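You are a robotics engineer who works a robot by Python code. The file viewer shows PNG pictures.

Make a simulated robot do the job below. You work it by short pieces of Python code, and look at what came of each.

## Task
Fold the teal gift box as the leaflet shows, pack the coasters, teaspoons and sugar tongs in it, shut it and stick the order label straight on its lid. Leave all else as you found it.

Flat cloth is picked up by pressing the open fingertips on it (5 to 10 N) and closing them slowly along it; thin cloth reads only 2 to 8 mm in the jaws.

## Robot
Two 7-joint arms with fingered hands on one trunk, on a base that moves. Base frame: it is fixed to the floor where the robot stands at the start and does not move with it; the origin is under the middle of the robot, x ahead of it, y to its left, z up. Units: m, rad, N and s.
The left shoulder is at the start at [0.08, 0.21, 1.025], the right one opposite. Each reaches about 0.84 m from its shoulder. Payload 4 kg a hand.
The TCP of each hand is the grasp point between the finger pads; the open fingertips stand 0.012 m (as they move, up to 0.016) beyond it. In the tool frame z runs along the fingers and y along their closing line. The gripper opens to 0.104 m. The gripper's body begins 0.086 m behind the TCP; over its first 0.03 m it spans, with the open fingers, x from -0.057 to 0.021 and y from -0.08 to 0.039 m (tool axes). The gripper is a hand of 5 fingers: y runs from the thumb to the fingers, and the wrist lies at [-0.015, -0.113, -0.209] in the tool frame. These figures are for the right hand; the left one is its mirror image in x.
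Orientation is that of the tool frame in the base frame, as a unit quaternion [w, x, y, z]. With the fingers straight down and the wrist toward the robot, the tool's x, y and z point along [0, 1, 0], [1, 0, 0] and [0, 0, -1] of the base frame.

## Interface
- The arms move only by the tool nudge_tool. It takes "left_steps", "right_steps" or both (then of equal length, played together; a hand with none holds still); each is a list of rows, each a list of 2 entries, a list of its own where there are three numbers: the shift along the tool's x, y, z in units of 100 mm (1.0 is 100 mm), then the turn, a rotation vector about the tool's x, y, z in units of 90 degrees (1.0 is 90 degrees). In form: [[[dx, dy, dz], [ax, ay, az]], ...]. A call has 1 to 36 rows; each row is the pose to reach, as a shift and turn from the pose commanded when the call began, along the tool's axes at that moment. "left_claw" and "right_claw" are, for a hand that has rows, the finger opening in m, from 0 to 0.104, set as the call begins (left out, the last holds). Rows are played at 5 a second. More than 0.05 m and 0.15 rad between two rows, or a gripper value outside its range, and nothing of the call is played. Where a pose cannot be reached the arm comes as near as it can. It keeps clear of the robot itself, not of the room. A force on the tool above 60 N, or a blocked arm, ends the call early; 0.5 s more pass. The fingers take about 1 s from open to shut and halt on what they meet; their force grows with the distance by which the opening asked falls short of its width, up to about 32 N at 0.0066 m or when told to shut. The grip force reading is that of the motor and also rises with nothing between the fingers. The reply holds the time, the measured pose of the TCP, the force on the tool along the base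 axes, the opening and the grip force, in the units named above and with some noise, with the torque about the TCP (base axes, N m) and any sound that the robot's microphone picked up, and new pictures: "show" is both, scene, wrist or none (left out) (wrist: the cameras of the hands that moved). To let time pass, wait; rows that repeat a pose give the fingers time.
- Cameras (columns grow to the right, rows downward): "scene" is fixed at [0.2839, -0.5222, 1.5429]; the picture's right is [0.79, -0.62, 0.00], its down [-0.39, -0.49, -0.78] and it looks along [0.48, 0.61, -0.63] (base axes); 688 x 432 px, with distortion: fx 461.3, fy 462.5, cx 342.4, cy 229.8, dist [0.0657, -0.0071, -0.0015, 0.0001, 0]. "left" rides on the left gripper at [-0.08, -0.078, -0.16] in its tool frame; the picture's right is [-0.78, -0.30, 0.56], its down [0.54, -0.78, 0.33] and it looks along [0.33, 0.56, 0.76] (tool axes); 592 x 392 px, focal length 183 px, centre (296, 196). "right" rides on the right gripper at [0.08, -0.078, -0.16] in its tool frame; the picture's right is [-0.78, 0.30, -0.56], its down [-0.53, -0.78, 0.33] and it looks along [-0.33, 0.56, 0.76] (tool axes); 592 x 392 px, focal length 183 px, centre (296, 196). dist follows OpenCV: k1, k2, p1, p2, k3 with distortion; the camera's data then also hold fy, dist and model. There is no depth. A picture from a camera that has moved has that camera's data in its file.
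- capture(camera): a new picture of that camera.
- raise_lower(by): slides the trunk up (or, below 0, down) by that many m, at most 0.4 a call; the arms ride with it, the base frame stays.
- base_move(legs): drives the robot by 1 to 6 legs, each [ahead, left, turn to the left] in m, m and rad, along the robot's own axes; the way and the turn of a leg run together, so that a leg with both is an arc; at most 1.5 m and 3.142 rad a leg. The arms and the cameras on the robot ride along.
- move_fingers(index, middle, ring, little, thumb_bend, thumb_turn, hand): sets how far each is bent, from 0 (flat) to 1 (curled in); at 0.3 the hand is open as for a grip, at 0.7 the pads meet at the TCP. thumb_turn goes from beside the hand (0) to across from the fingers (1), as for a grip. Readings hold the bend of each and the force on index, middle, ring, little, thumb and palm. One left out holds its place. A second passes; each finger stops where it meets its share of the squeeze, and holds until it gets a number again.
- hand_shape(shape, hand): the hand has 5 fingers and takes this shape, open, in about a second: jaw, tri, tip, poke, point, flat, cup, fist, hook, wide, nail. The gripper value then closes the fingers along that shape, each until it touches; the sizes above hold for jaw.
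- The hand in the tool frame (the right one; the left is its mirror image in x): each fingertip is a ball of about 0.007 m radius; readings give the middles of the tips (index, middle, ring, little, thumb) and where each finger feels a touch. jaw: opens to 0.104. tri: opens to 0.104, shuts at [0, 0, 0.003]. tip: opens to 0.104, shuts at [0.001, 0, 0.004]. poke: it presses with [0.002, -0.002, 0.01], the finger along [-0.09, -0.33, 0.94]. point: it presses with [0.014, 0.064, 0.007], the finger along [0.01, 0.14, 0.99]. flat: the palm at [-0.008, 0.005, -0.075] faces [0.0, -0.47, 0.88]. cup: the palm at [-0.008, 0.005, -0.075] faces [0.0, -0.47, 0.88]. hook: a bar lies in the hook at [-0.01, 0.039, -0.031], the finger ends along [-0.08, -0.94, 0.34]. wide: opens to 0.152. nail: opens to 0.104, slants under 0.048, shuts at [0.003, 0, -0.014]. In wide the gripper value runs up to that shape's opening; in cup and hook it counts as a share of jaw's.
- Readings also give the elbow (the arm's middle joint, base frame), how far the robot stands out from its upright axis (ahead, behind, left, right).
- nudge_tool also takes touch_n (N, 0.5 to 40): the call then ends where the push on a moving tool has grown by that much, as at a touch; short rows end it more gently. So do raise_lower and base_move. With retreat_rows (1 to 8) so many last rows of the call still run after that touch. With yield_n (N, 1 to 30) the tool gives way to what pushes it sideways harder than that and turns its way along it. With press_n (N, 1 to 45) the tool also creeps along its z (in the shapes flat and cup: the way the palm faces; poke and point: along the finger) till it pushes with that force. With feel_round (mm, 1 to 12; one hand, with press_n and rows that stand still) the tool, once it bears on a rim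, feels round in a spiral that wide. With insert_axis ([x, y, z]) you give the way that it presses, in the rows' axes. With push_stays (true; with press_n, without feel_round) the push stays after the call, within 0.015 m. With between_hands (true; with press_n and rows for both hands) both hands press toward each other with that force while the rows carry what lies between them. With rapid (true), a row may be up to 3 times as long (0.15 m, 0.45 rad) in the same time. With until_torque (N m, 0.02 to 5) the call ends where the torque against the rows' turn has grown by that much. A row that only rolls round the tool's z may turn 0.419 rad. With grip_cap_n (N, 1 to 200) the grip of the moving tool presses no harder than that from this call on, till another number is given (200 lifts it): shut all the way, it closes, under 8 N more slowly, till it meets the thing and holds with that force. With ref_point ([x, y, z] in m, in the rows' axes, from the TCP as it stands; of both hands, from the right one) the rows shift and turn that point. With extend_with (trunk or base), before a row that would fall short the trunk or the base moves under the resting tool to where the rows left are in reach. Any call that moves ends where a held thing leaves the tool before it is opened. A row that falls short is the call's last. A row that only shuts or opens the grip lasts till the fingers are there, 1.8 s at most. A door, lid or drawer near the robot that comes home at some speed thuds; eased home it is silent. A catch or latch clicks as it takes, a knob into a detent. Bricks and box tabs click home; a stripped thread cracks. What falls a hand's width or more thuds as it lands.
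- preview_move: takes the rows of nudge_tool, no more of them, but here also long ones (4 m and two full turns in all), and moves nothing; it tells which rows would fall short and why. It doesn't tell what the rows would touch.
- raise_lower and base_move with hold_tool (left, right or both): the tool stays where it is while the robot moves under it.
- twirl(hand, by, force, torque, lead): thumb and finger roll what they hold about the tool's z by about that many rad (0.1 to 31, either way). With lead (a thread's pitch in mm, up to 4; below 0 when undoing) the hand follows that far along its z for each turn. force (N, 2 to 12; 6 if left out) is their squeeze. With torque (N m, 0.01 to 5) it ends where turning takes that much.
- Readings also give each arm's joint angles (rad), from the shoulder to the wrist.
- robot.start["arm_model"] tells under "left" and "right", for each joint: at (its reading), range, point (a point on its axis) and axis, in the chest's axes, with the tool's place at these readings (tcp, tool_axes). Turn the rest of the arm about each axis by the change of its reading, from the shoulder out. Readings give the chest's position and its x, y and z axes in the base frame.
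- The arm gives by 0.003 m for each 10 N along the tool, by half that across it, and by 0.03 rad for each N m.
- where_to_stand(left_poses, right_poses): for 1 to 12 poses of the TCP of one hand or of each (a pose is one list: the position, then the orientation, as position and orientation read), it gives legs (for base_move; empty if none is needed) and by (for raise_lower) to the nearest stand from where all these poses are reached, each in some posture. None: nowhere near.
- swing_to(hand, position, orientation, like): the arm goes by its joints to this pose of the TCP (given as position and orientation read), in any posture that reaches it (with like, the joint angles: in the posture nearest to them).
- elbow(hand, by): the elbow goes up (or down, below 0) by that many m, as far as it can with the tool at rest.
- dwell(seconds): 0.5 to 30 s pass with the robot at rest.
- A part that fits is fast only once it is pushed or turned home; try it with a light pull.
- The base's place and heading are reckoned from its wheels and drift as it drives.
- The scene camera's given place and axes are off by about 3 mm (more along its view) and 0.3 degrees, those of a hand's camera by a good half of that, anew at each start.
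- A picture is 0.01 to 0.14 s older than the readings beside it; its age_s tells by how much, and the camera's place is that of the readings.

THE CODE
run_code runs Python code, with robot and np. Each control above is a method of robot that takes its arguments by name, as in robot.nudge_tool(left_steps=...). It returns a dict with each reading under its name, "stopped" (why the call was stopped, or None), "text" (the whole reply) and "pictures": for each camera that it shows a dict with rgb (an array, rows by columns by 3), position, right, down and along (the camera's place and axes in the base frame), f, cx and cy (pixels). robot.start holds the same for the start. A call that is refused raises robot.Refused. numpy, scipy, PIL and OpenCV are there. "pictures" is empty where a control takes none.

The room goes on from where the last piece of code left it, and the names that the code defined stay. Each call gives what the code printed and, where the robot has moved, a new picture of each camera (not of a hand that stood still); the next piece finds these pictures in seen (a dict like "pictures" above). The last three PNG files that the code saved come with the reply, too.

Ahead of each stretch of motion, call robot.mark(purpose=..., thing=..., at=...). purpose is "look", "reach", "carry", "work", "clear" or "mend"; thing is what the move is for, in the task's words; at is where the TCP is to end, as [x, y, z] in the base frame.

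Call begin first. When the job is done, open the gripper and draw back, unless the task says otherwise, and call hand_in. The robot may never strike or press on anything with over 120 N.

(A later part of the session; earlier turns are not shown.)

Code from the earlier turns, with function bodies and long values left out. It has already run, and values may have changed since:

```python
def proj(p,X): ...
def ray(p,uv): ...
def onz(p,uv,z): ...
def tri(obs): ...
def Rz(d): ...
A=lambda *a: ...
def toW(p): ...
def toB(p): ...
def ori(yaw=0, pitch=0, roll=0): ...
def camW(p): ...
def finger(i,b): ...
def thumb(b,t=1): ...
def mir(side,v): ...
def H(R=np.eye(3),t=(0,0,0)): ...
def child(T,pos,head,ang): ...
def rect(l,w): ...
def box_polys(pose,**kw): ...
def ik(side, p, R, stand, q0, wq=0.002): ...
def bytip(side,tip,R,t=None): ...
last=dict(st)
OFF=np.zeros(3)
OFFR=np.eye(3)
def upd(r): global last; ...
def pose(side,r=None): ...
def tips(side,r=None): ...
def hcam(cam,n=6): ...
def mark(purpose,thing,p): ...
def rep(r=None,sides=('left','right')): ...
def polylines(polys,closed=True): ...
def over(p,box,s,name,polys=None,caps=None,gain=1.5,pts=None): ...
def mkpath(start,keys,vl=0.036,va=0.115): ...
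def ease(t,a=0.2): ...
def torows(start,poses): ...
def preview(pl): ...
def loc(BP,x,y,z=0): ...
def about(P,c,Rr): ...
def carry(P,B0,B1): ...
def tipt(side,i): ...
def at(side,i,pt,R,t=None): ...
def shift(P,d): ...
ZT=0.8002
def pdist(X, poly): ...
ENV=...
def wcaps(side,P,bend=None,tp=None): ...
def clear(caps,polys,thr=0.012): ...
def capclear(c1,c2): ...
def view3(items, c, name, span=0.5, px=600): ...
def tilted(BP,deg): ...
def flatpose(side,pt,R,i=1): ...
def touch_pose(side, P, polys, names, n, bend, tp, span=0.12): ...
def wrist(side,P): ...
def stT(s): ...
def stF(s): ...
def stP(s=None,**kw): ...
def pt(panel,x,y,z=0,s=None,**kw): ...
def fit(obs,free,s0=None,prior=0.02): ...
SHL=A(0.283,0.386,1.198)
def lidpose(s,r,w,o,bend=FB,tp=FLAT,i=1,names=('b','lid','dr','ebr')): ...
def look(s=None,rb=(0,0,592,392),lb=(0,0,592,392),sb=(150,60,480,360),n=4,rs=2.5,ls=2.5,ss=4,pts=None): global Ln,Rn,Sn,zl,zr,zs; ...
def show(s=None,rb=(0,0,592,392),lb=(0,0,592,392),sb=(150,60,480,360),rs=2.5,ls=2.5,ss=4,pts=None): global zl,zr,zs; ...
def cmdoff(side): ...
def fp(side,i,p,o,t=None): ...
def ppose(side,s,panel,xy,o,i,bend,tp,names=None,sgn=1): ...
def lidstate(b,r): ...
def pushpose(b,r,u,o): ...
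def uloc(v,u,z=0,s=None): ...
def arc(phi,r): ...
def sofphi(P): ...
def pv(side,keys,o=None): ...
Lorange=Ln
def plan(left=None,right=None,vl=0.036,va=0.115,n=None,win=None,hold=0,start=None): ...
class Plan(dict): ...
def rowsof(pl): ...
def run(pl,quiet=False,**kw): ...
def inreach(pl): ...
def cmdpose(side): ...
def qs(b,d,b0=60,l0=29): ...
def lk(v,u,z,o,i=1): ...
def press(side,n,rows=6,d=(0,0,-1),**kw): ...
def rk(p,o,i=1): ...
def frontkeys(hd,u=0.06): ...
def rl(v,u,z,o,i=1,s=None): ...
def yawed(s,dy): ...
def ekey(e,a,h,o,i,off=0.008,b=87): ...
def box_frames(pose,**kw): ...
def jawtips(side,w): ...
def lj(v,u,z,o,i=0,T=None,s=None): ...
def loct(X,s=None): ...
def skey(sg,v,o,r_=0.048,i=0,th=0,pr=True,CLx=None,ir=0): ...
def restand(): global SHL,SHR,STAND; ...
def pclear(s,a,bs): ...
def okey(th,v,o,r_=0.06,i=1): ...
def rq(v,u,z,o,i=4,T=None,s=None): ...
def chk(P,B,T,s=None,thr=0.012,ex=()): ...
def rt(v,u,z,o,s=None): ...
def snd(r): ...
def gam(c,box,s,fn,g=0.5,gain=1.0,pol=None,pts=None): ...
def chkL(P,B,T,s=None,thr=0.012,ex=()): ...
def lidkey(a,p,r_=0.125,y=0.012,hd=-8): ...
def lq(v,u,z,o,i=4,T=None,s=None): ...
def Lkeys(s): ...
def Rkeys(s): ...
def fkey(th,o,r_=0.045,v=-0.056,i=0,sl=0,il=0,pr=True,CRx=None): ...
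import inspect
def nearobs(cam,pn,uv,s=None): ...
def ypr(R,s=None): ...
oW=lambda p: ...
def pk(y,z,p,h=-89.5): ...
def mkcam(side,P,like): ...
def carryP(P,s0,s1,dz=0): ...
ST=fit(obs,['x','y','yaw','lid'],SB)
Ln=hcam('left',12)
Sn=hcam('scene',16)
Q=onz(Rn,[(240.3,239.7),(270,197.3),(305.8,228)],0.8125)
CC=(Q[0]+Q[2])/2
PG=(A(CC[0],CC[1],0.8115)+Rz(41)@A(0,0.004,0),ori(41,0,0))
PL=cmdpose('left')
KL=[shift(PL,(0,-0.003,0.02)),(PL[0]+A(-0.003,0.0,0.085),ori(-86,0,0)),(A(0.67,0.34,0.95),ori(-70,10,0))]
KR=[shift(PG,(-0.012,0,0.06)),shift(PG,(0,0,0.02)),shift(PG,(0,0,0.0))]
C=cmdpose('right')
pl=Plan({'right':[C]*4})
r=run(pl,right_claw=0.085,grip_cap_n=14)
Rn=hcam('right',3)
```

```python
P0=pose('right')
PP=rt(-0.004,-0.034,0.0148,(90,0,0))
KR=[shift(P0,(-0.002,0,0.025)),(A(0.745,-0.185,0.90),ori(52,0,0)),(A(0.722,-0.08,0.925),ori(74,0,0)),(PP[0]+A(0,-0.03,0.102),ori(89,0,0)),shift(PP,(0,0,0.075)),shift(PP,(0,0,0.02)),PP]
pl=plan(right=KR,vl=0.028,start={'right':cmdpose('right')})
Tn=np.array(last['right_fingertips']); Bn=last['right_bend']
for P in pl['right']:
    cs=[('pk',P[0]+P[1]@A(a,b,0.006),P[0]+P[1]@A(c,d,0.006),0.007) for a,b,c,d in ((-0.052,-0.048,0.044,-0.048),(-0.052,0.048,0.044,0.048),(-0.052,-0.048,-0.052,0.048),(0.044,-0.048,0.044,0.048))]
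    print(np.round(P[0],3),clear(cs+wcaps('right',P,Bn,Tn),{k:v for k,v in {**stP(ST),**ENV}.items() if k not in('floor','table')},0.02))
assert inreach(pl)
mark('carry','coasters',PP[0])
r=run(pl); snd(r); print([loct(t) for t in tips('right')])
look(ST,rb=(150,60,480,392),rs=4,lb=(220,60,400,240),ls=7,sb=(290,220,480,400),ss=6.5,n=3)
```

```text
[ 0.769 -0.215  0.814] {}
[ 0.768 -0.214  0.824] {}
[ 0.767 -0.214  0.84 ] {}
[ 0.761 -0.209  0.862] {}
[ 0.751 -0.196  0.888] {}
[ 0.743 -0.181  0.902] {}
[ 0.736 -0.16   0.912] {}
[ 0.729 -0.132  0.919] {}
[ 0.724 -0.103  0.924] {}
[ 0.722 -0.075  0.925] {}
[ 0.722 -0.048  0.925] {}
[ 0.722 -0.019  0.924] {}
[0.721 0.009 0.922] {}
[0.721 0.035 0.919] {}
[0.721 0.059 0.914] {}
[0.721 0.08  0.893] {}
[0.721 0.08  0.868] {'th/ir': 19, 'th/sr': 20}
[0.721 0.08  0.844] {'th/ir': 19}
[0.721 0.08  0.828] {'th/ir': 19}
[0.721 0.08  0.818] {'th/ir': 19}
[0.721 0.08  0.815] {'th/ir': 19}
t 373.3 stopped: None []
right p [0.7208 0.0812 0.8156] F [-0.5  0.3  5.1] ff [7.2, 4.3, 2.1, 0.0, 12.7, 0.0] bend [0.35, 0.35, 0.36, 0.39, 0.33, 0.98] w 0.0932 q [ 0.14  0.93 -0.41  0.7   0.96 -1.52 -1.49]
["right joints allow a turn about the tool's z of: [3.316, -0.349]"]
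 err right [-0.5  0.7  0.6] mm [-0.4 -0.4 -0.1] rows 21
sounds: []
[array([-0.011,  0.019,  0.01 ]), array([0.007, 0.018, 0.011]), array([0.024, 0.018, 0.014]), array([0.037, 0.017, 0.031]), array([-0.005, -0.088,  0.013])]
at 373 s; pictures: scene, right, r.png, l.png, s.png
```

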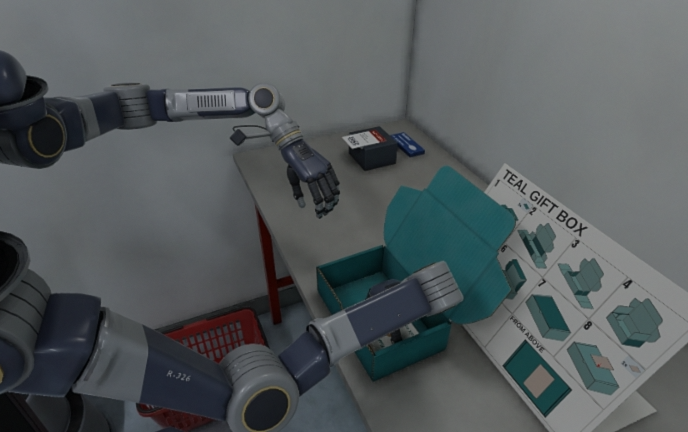

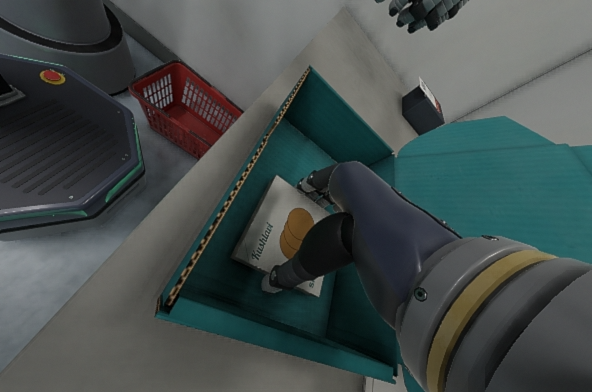

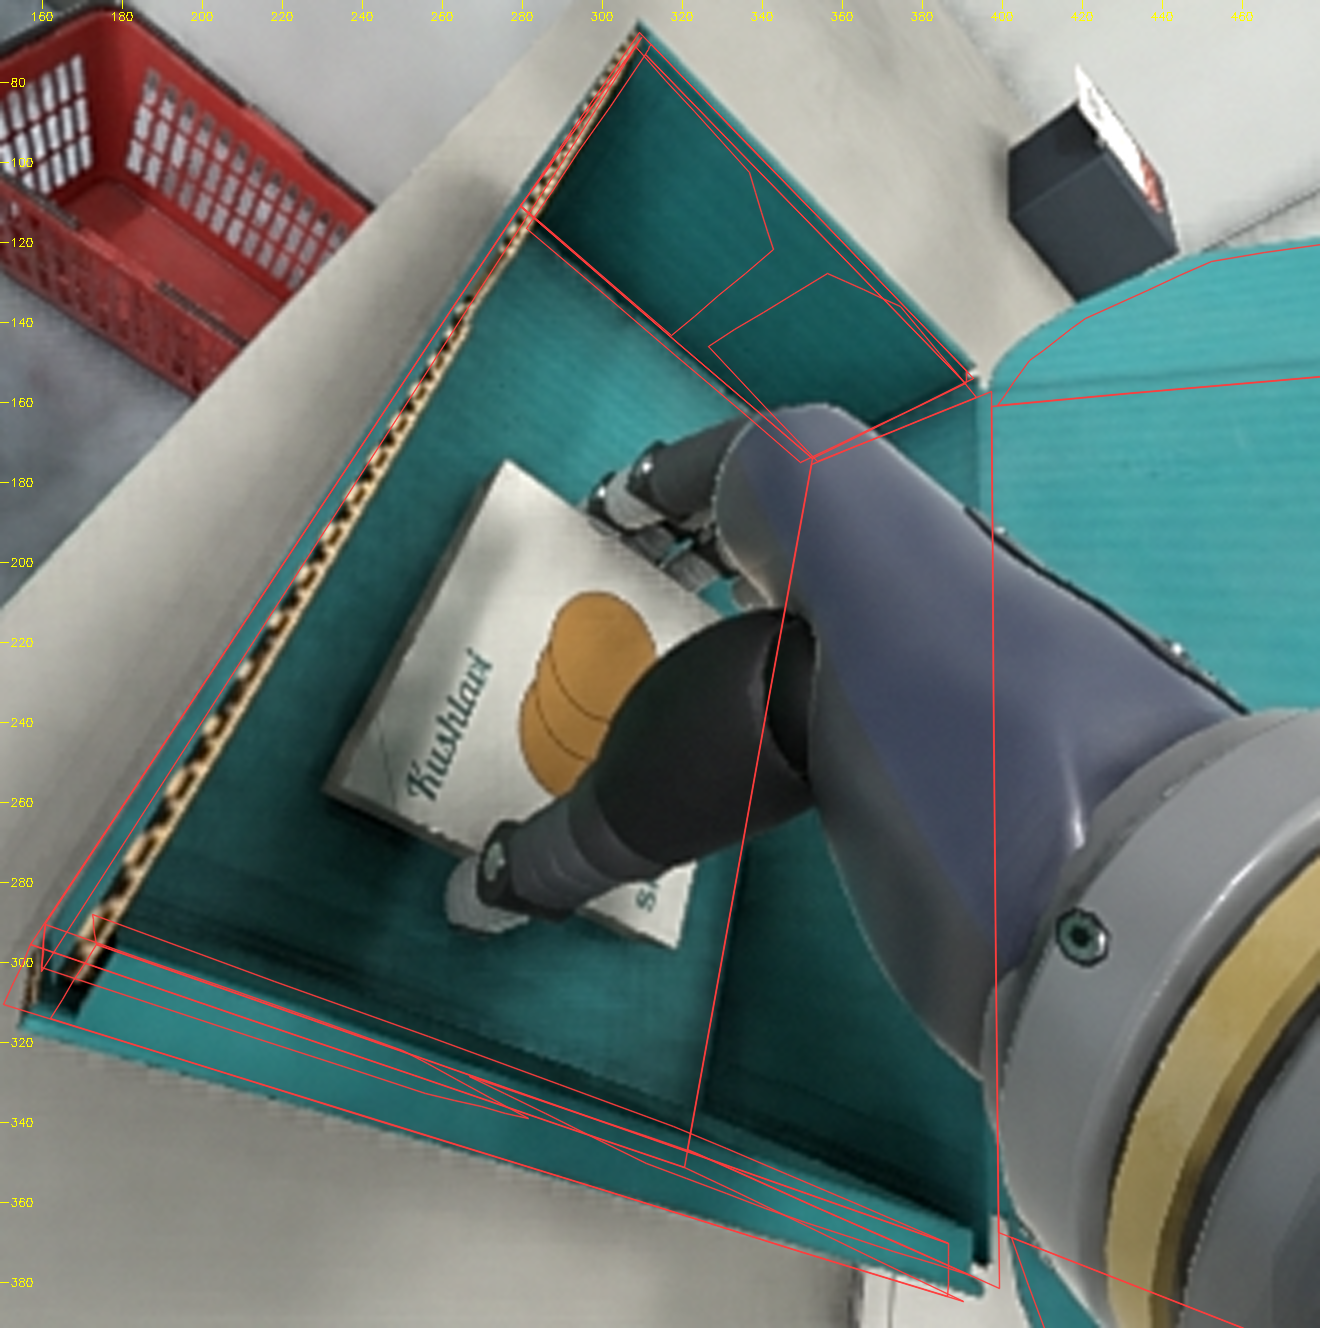

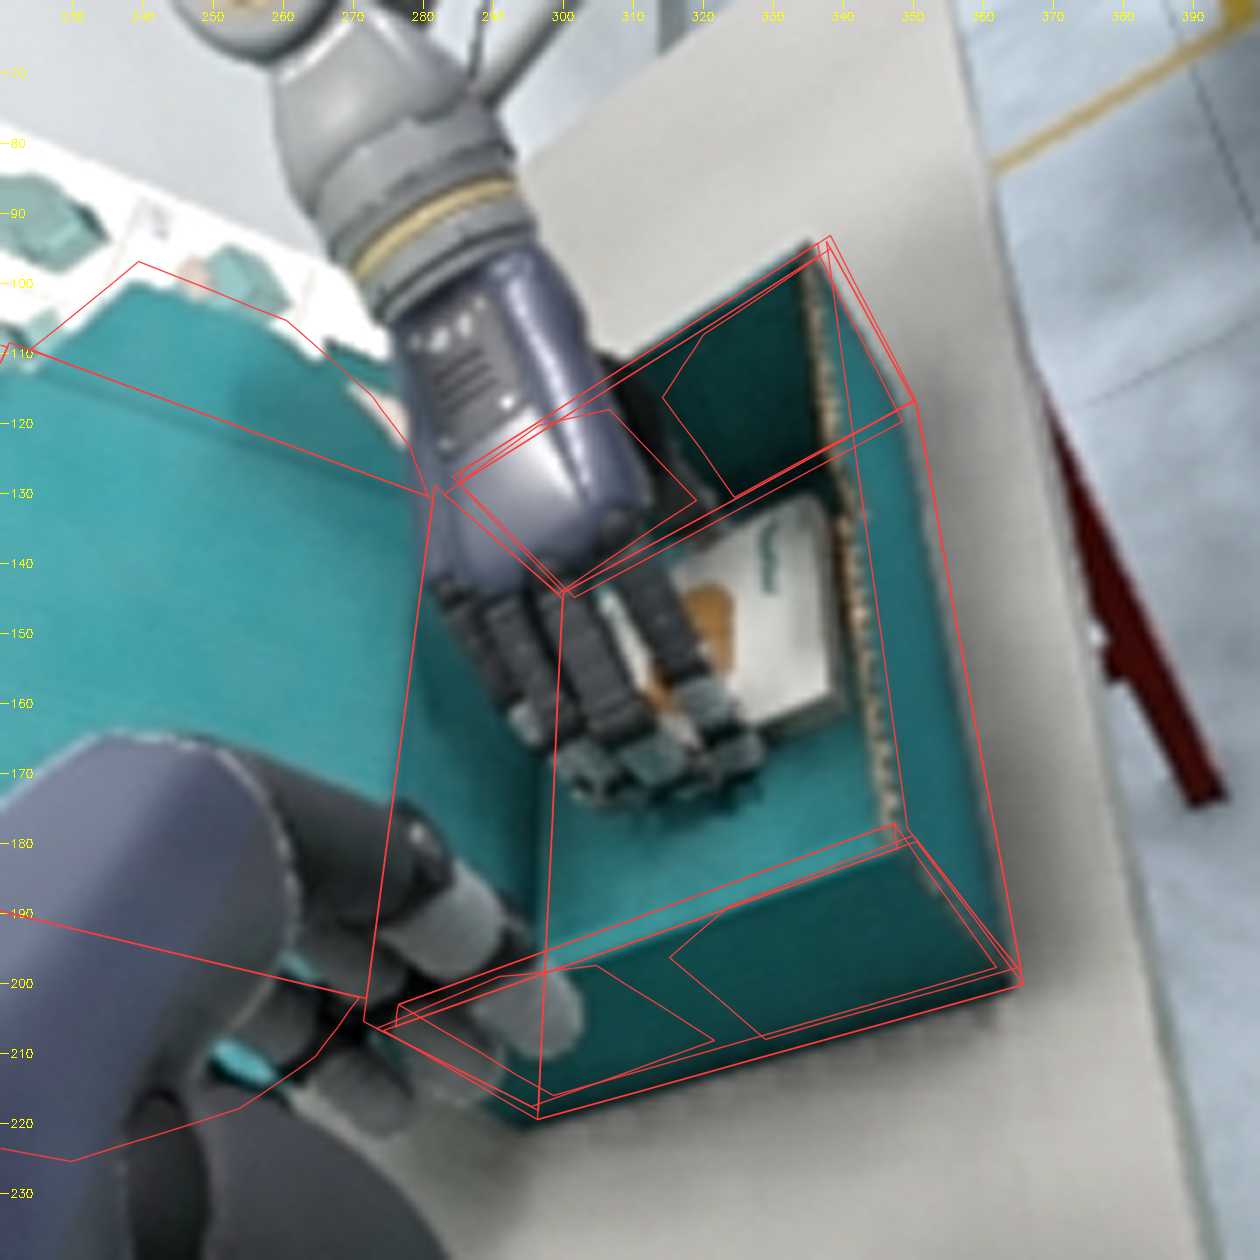

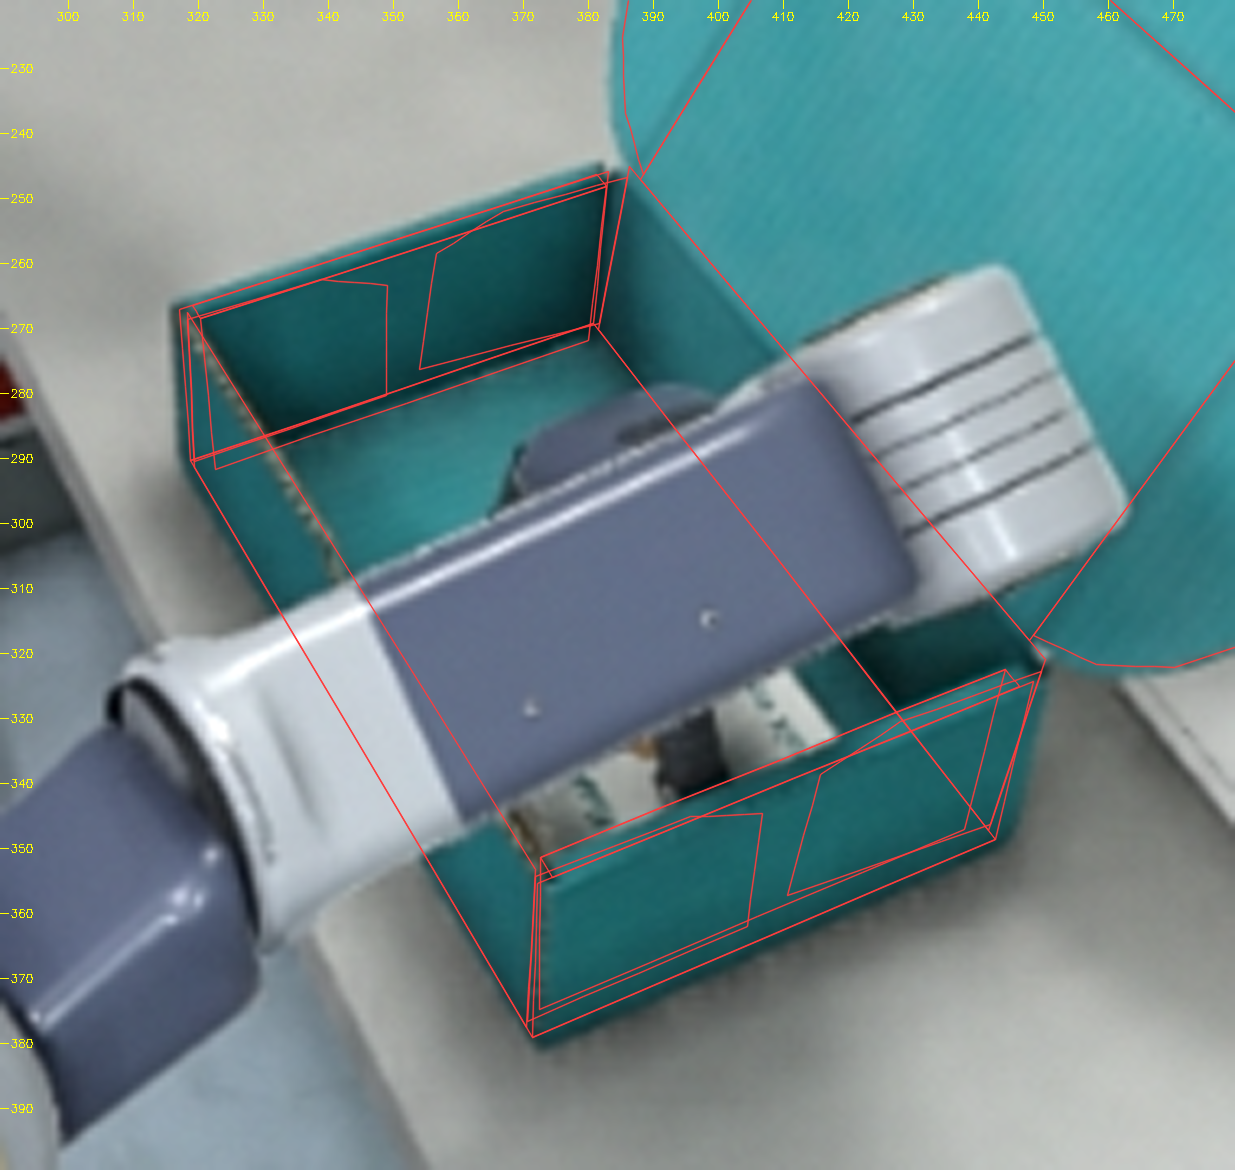

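```python
for z in (0.811,0.814):
    Q=onz(Sn,[(389.5,135),(403,131.3),(424.3,149.7),(410,153)],z); print(z,np.round(Q,3).tolist(),np.round([np.linalg.norm(Q[i]-Q[(i+1)%4]) for i in range(4)],3),np.round(Q.mean(0),3),np.degrees(np.arctan2(*(Q[1]+Q[0]-Q[2]-Q[3])[[1,0]])))
print('foot',np.round(onz(Sn,[(410,156.5),(424.2,153.2)],ZT),3))
print('disp base',np.round(onz(Sn,[(348.5,153),(364.5,170),(395.3,163.3)],ZT),3))
for z in (0.868,0.872): print('disp top',np.round(onz(Sn,[(349,132),(379,126),(396.8,142.8),(365,149.5)],z),3).tolist(),'label',np.round(onz(Sn,[(341,137),(374.5,128.8),(386.5,140.5),(351.5,148.8)],z),3).tolist())
print('wall foot',np.round(onz(Sn,[(406,120),(440,146),(480,178)],ZT),3))
gam(Lorange,(340,20,420,130),12,'l.png',g=0.7,gain=1.5)
print('orange',np.round(onz(Lorange,[(363,62),(376,64),(375,46),(382,54)],0.81),3),'foot',np.round(onz(Lorange,[(365,112),(438,147),(391,86)],ZT),3))
print('foot right',np.round(onz(Sn,[(656,411),(595,432)],ZT),3))
```

```text
0.811 [[1.121, 0.798, 0.811], [1.176, 0.803, 0.811], [1.175, 0.664, 0.811], [1.123, 0.665, 0.811]] [0.055 0.139 0.052 0.133] [1.149 0.732 0.811] 90.27303128374277
0.814 [[1.118, 0.793, 0.814], [1.173, 0.798, 0.814], [1.172, 0.66, 0.814], [1.12, 0.66, 0.814]] [0.055 0.138 0.052 0.133] [1.146 0.728 0.814] 90.27303128374281
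foot [[1.123 0.661 0.8  ]
 [1.175 0.661 0.8  ]]
disp base [[0.953 0.761 0.8  ]
 [0.955 0.647 0.8  ]
 [1.06  0.644 0.8  ]]
disp top [[0.959, 0.771, 0.868], [1.064, 0.77, 0.868], [1.062, 0.649, 0.868], [0.956, 0.651, 0.868]] label [[0.922, 0.751, 0.868], [1.042, 0.758, 0.868], [1.04, 0.674, 0.868], [0.921, 0.671, 0.868]]
disp top [[0.955, 0.764, 0.872], [1.06, 0.763, 0.872], [1.058, 0.642, 0.872], [0.953, 0.645, 0.872]] label [[0.919, 0.744, 0.872], [1.038, 0.751, 0.872], [1.037, 0.668, 0.872], [0.918, 0.665, 0.872]]
wall foot [[1.24  0.893 0.8  ]
 [1.247 0.68  0.8  ]
 [1.247 0.468 0.8  ]]
orange [[1.169 0.065 0.81 ]
 [1.131 0.061 0.81 ]
 [1.17  0.018 0.81 ]
 [1.135 0.033 0.81 ]] foot [[1.07  0.175 0.8  ]
 [0.88  0.175 0.8  ]
 [1.059 0.093 0.8  ]]
foot right [[ 1.064 -0.25   0.8  ]
 [ 0.942 -0.239  0.8  ]]
at 373 s; pictures: l.png
```

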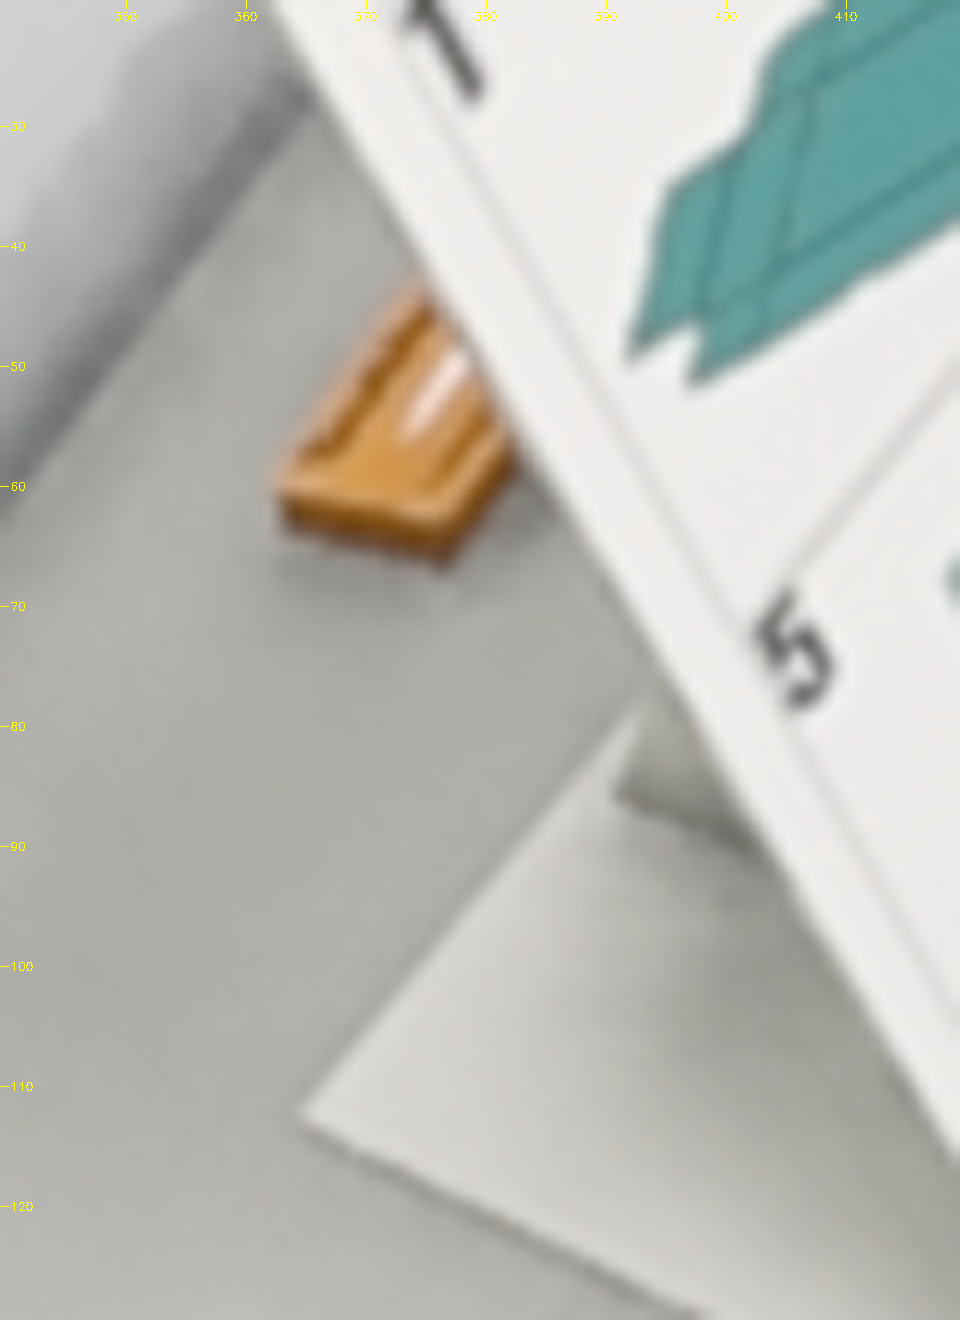

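```python
restand()
for v in (150,200,250,300,350,400,430):
    d=ray(Sn,[(0,v)])[0]; print(v,np.round(Sn['position']+d*(0.174-Sn['position'][1])/d[1],3))
gam(Sn,(0,0,300,432),3,'s.png',g=0.6,gain=1.6)
PT=(A(1.149,0.718,0.812),ori(0,0,0))
for o in ((0.33,0.025,0),(0.35,0.025,0),(0.37,0.025,0),(0.33,0.025,-0.08),(0.35,0.025,-0.08)):
    o=A(*o); print(o,round(np.linalg.norm(wrist('left',PT)-SHL-o),3),pv('left',[shift(PT,(0,0,0.1)),PT],o)[:260])
print(robot.start['pictures'].keys()); gam(robot.start['pictures']['left'],(0,0,592,392),2,'l.png',g=0.6,gain=1.5); gam(robot.start['pictures']['right'],(0,0,592,392),2,'r.png',g=0.6,gain=1.5)
```

```text
stand [0.135 0.174 0.094 1.197]
150 [0.238 0.174 1.267]
200 [0.212 0.174 1.203]
250 [0.183 0.174 1.131]
300 [0.152 0.174 1.05 ]
350 [0.116 0.174 0.958]
400 [0.076 0.174 0.852]
430 [0.049 0.174 0.781]
[0.33  0.025 0.   ] 0.614 left hand would fall short: row 2 (row 2: joint 4 at its end (1 is at the shoulder); short by 0.063 m and 0.0 rad; the last pose is in reach with the trunk moved by -0.1 m; with extend_with the robot looks for a place from which the rows are in reach)
[0.35  0.025 0.   ] 0.598 every row is in reach
[0.37  0.025 0.   ] 0.583 every row is in reach
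[ 0.33   0.025 -0.08 ] 0.596 every row is in reach
[ 0.35   0.025 -0.08 ] 0.58 every row is in reach
dict_keys(['scene', 'right', 'left'])
at 373 s; pictures: scene, s.png, l.png, r.png
```

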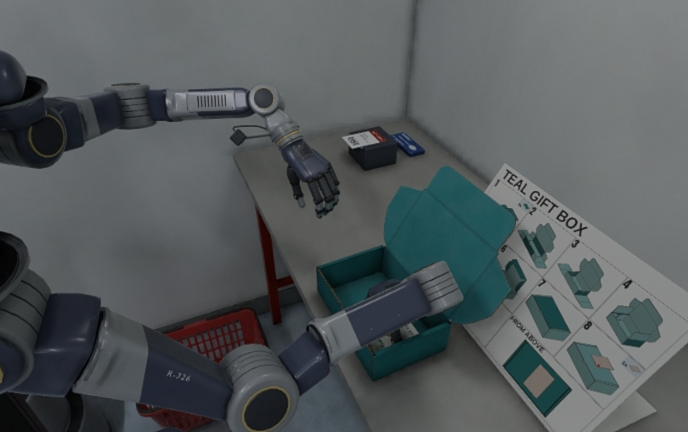

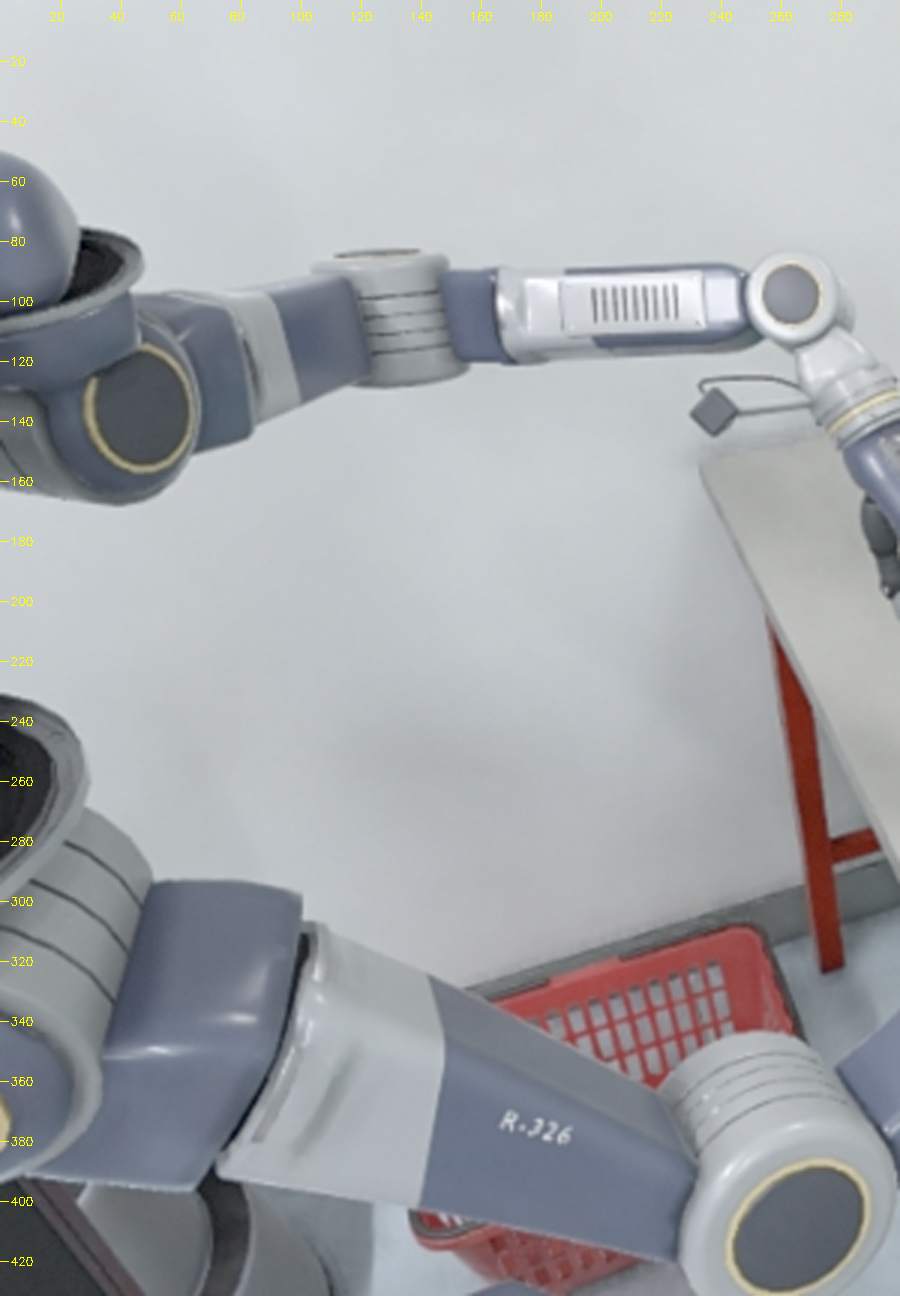

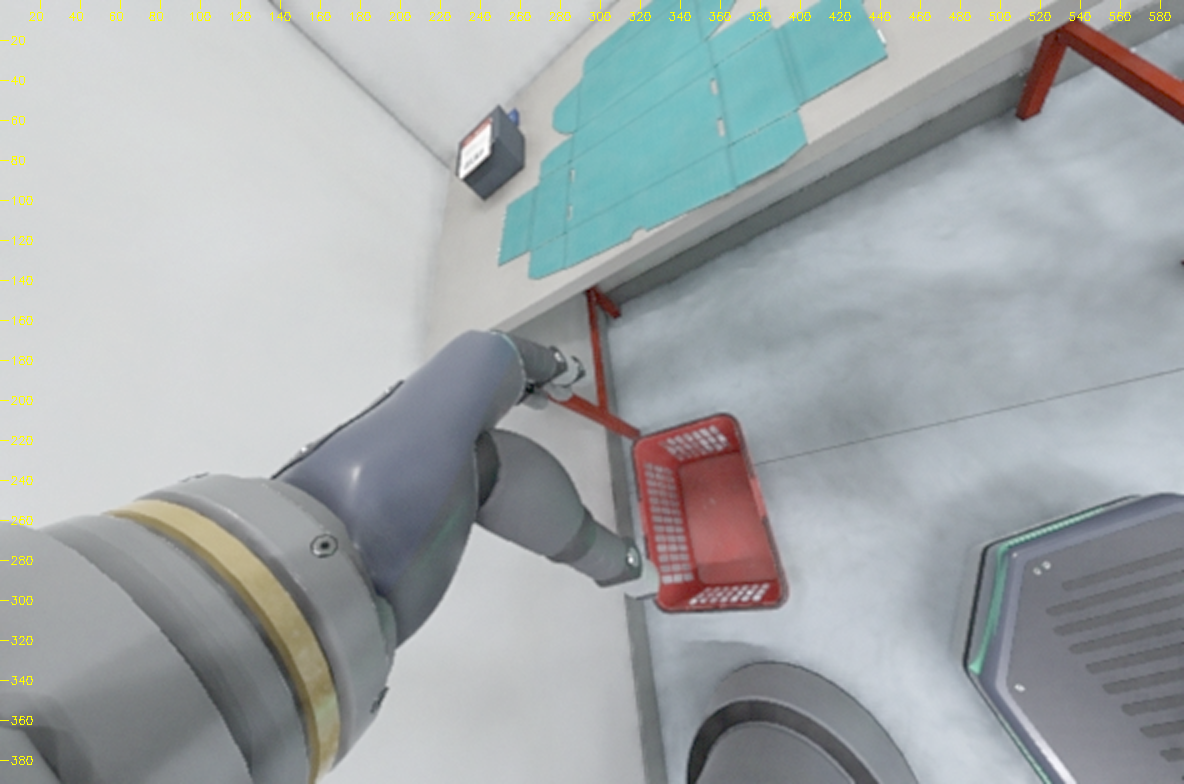

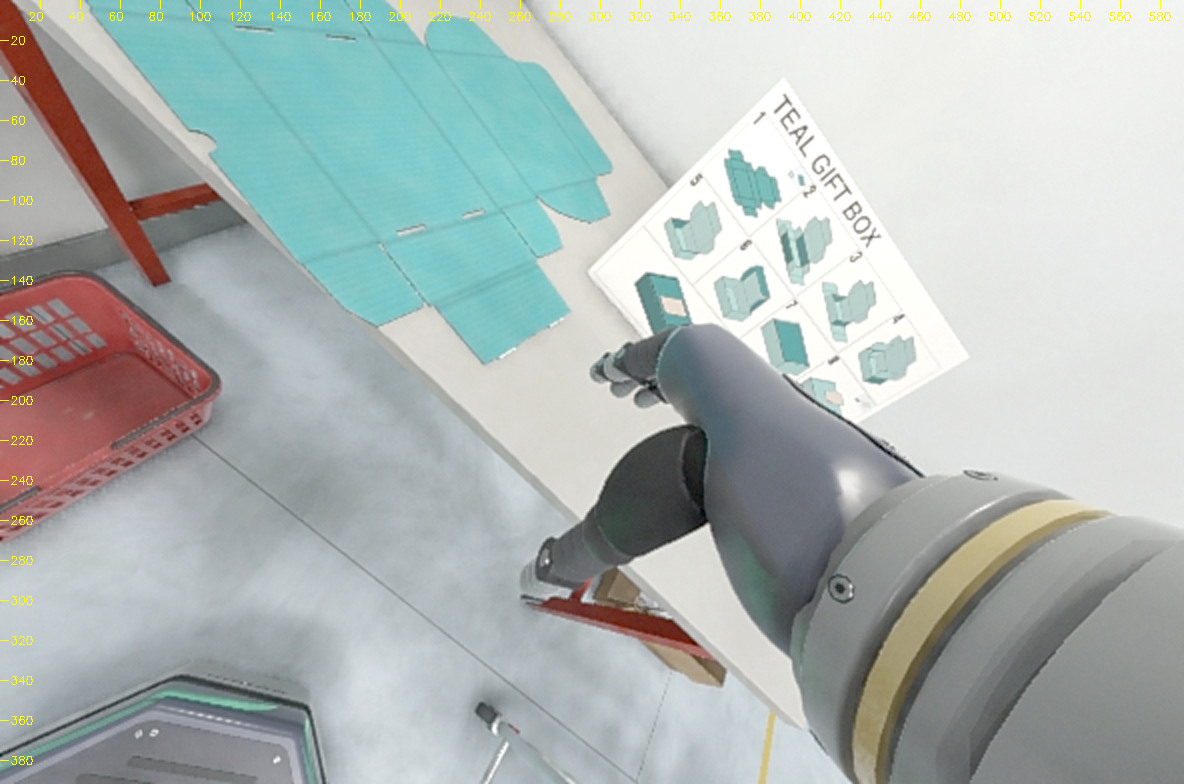

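```python
C=cmdpose('right')
PRp=(A(0.70,-0.215,1.01),ori(62,20,0))
KR=[shift(C,(0,0.001,0.004)),shift(C,(0,0.002,0.05)),shift(C,(-0.004,-0.005,0.105)),(A(0.705,-0.05,0.975),ori(80,8,0)),PRp]
PLp=(A(0.665,0.46,0.975),ori(-62,15,0))
pl=plan(left=[PLp],right=KR,vl=0.034,win={'right':(0.06,1),'left':(0.2,1)},start={'right':C})
print([np.round(P[0]-C[0],3).tolist() for P in pl['right'][:5]])
assert inreach(pl)
print(pv('right',[PRp],A(0.41,0.01,0))[:200])
mark('clear','coasters',PRp[0])
r=run(pl,right_claw=0.112); snd(r); print(last['right_elbow'],last['left_elbow'])
look(ST,rb=(0,0,592,392),rs=2.2,lb=(0,0,592,392),ls=2.2,sb=(290,220,480,400),ss=6.5,n=3)
```

```text
[[0.0, 0.0, 0.0], [0.0, 0.001, 0.005], [0.0, 0.002, 0.02], [0.0, 0.002, 0.045], [-0.001, 0.0, 0.079]]
right hand would fall short: row 1 (row 1: joint 1, 6 at its end (1 is at the shoulder); short by 0.156 m and 0.175 rad; another posture of the arm reaches the last pose; with extend_with the robot lo
t 380.2 stopped: None []
left p [0.6657 0.4579 0.977 ] F [-0.9 -0.1  0.1] ff [0.0, 0.0, 0.1, 0.1, 0.0, 0.0] bend [0.51, 0.5, 0.51, 0.51, 0.51, 1.0] w 0.0511 q [ 1.16  1.27 -1.35  1.3   2.   -1.22 -1.09]
right p [ 0.6982 -0.2141  1.0122] F [ 0.5  0.8 -0.1] ff [0.0, 0.1, 0.0, 0.1, 0.0, 0.0] bend [0.29, 0.28, 0.28, 0.24, 0.38, 0.97] w 0.1086 q [ 0.71  1.12 -0.05  0.81  1.1  -1.91 -1.36]
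["left joints allow a turn about the tool's z of: [1.92, -3.84]", "right joints allow a turn about the tool's z of: [2.443, -0.524]"]
 err left [ 0.7 -2.1  2. ] mm [0.2 0.4 0. ] rows 17
 err right [-1.8  0.9  2.2] mm [-0.2  0.2 -0.5] rows 17
sounds: []
[0.3426, -0.3017, 1.0486] [0.4575, 0.5547, 1.1066]
at 380 s; pictures: scene, right, left, r.png, l.png, s.png
```

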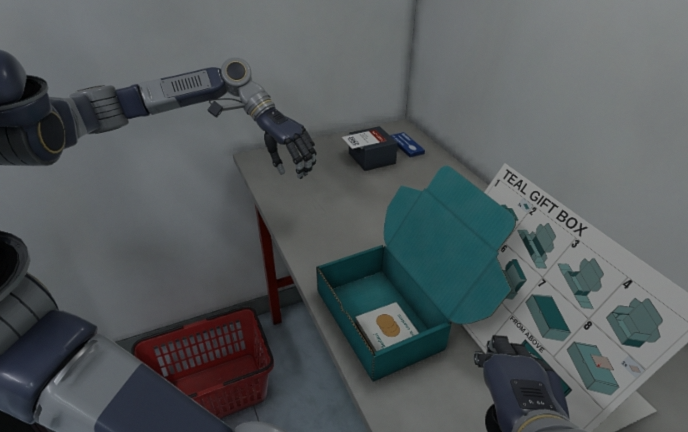

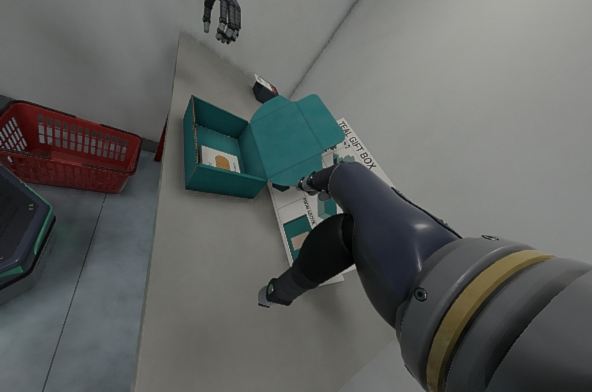

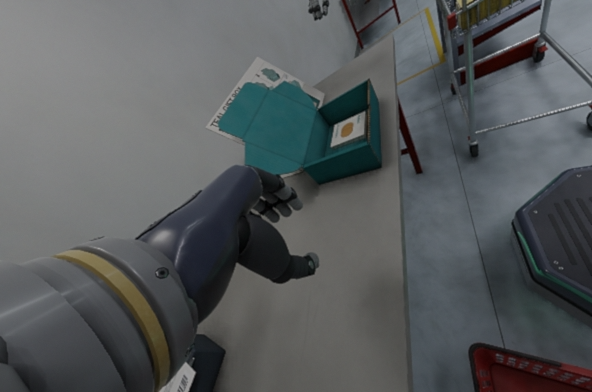

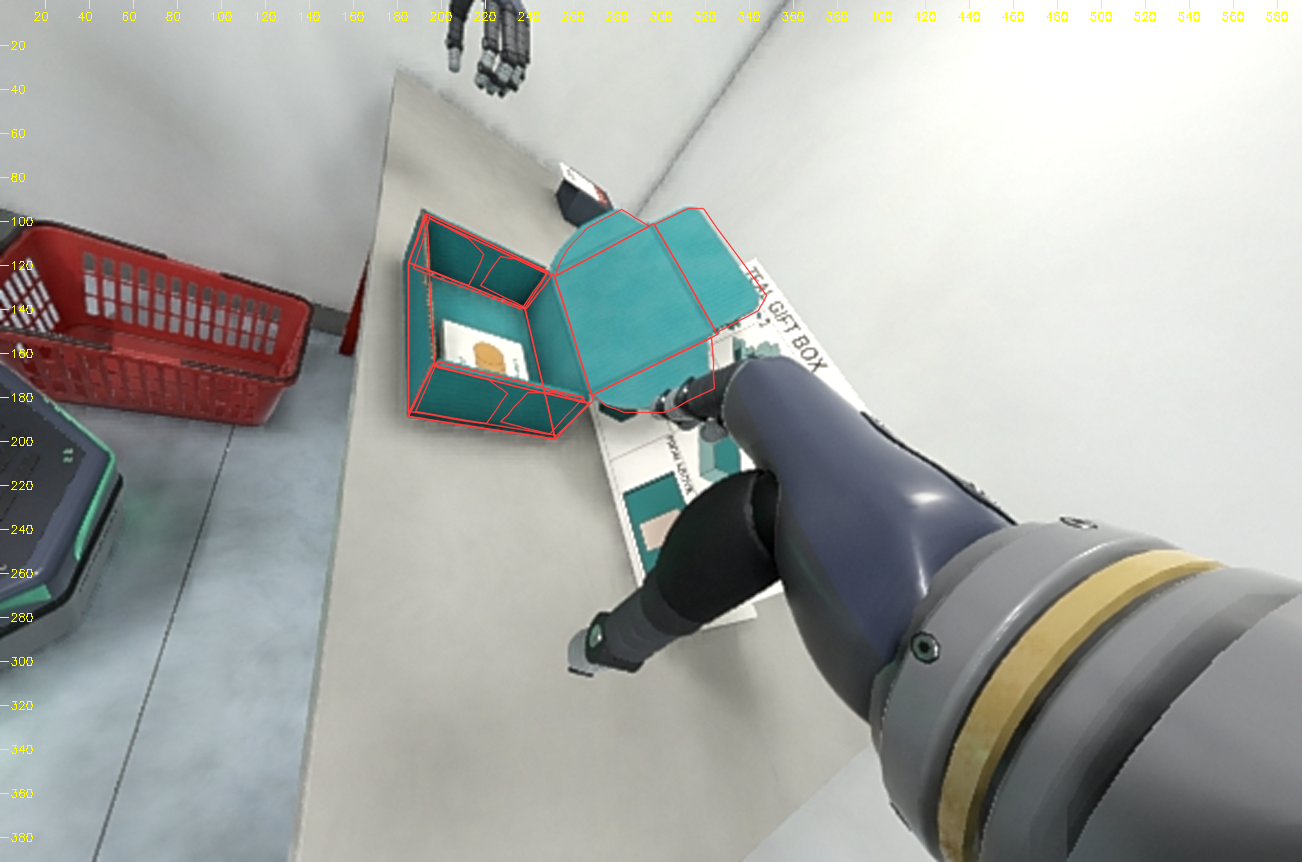

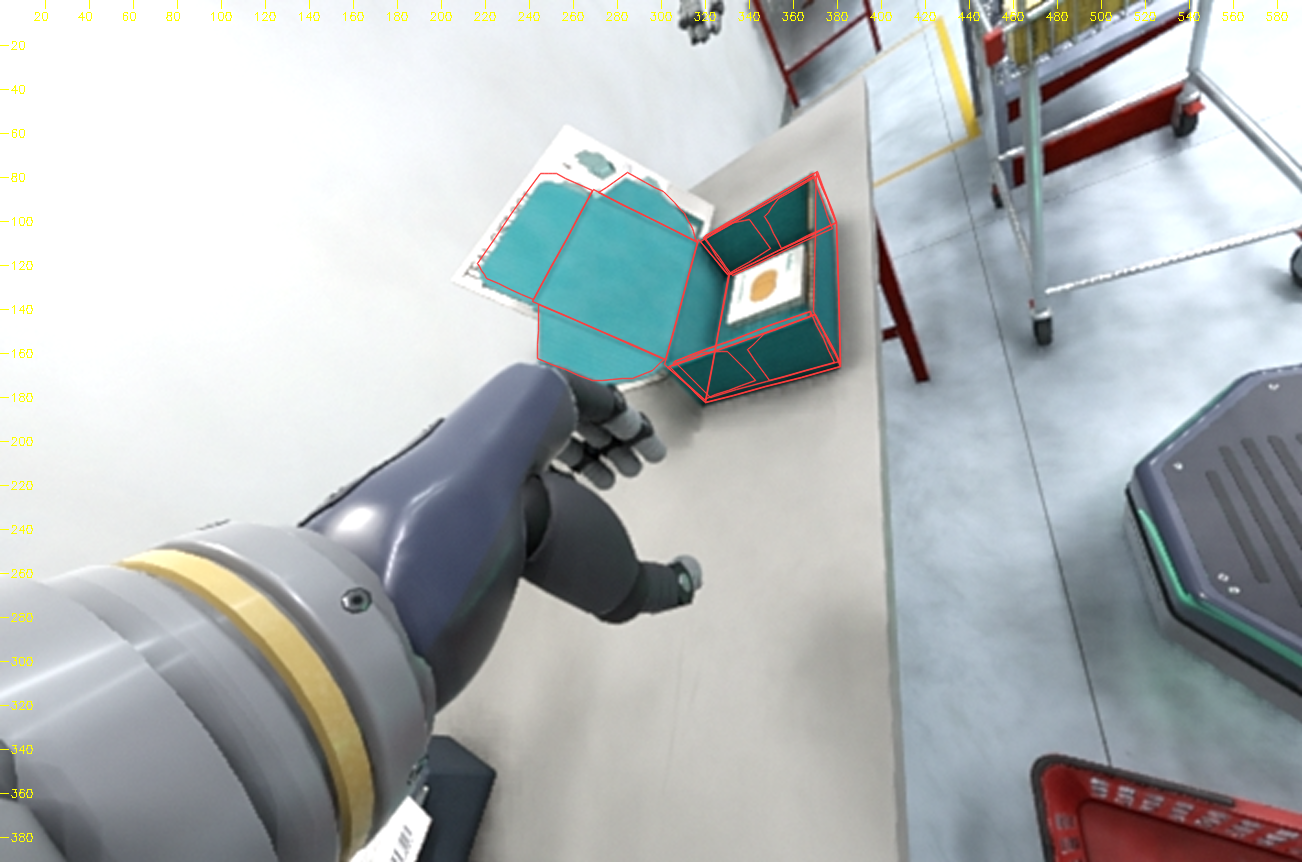

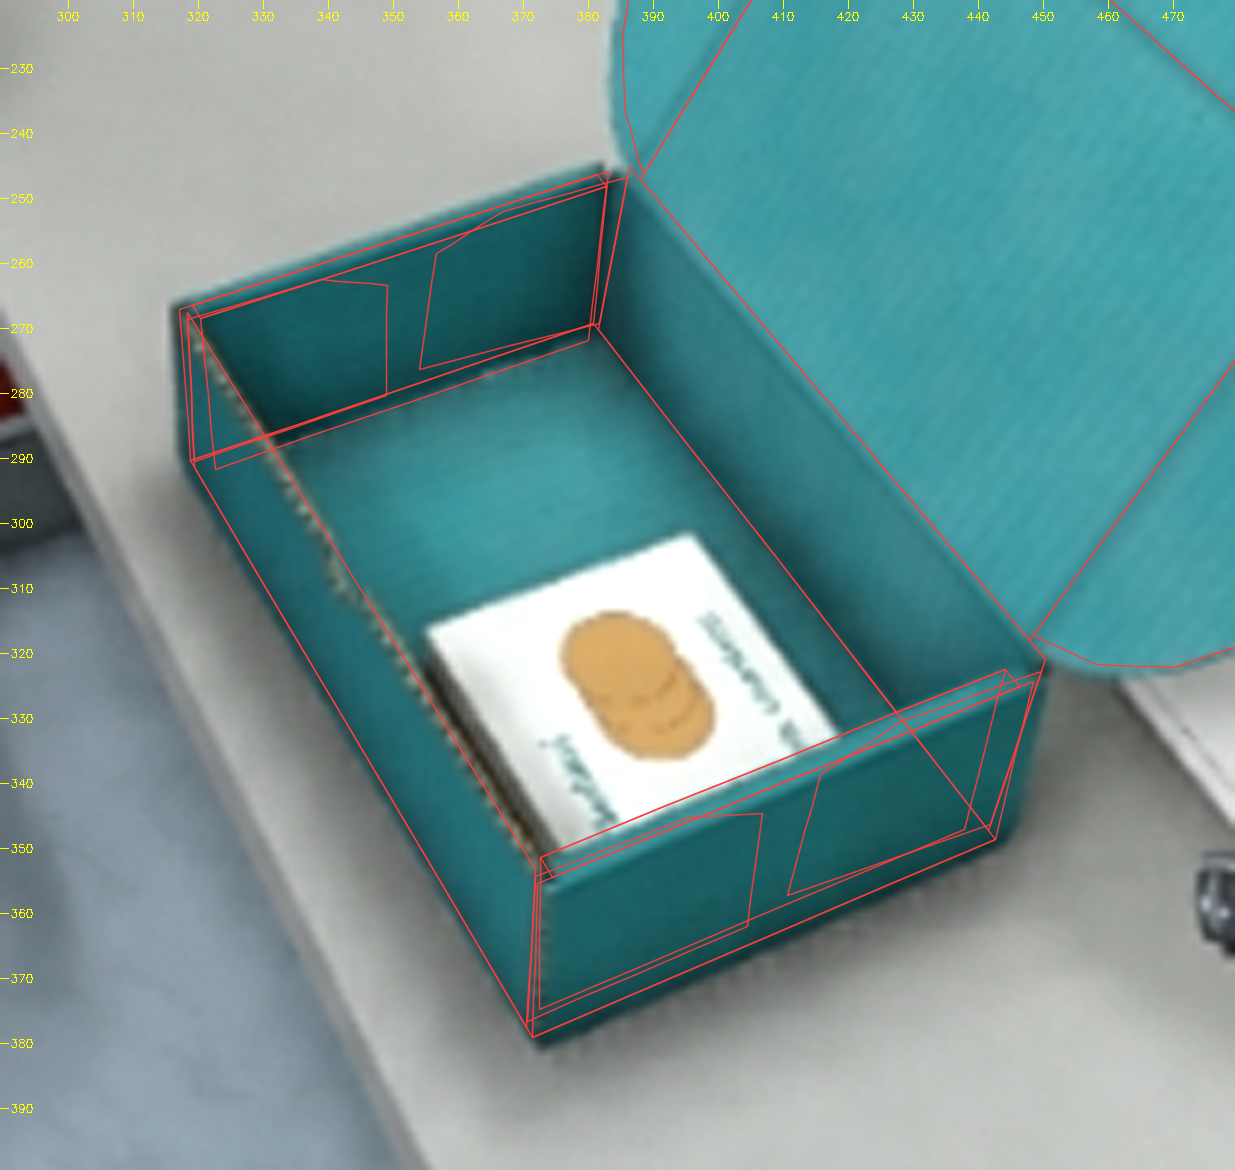

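```python
PRn=pose('right')
for d in (0.15,0.2,0.25,0.3,0.33): print(d,pv('right',[PRn],A(d,0.0,0))[:150])
def pvo(side,keys,o):
    # preview as if the base had moved by o with this hand riding along
    return pv(side,keys,A(*o))[:260]
for i in range(4): print(np.round(finger(i,0.0),3).tolist())
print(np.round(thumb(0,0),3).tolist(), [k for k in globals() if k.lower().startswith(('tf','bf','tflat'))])
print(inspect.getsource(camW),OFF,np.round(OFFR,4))
gam(Ln,(400,100,592,392),4,'l.png',g=0.6,gain=1.6)
print('basket rim',[np.round(onz(Ln,[(470,345),(592,372)],z),3).tolist() for z in (0.15,0.2,0.25)],'base left edge',np.round(onz(Ln,[(531,286),(592,326)],0.15),3))
```

```text
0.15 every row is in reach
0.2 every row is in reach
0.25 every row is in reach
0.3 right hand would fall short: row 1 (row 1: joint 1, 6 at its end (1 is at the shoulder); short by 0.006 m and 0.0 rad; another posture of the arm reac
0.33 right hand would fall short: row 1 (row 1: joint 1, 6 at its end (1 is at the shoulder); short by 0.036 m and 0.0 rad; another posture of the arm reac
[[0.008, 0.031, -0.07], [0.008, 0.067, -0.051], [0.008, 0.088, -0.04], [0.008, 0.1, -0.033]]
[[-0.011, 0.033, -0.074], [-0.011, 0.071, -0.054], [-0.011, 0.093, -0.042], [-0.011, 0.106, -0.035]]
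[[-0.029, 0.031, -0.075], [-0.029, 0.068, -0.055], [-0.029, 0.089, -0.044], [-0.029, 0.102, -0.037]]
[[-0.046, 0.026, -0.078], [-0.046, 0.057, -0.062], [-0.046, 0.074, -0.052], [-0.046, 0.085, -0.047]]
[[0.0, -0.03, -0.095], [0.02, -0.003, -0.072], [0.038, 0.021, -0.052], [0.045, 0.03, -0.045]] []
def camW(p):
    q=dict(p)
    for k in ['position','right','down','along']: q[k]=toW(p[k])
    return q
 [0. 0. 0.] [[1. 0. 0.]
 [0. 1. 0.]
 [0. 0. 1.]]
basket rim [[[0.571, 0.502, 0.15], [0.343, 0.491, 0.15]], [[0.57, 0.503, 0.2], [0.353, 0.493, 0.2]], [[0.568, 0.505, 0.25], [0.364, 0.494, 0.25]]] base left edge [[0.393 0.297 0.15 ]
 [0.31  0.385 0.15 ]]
at 380 s; pictures: scene, l.png
```

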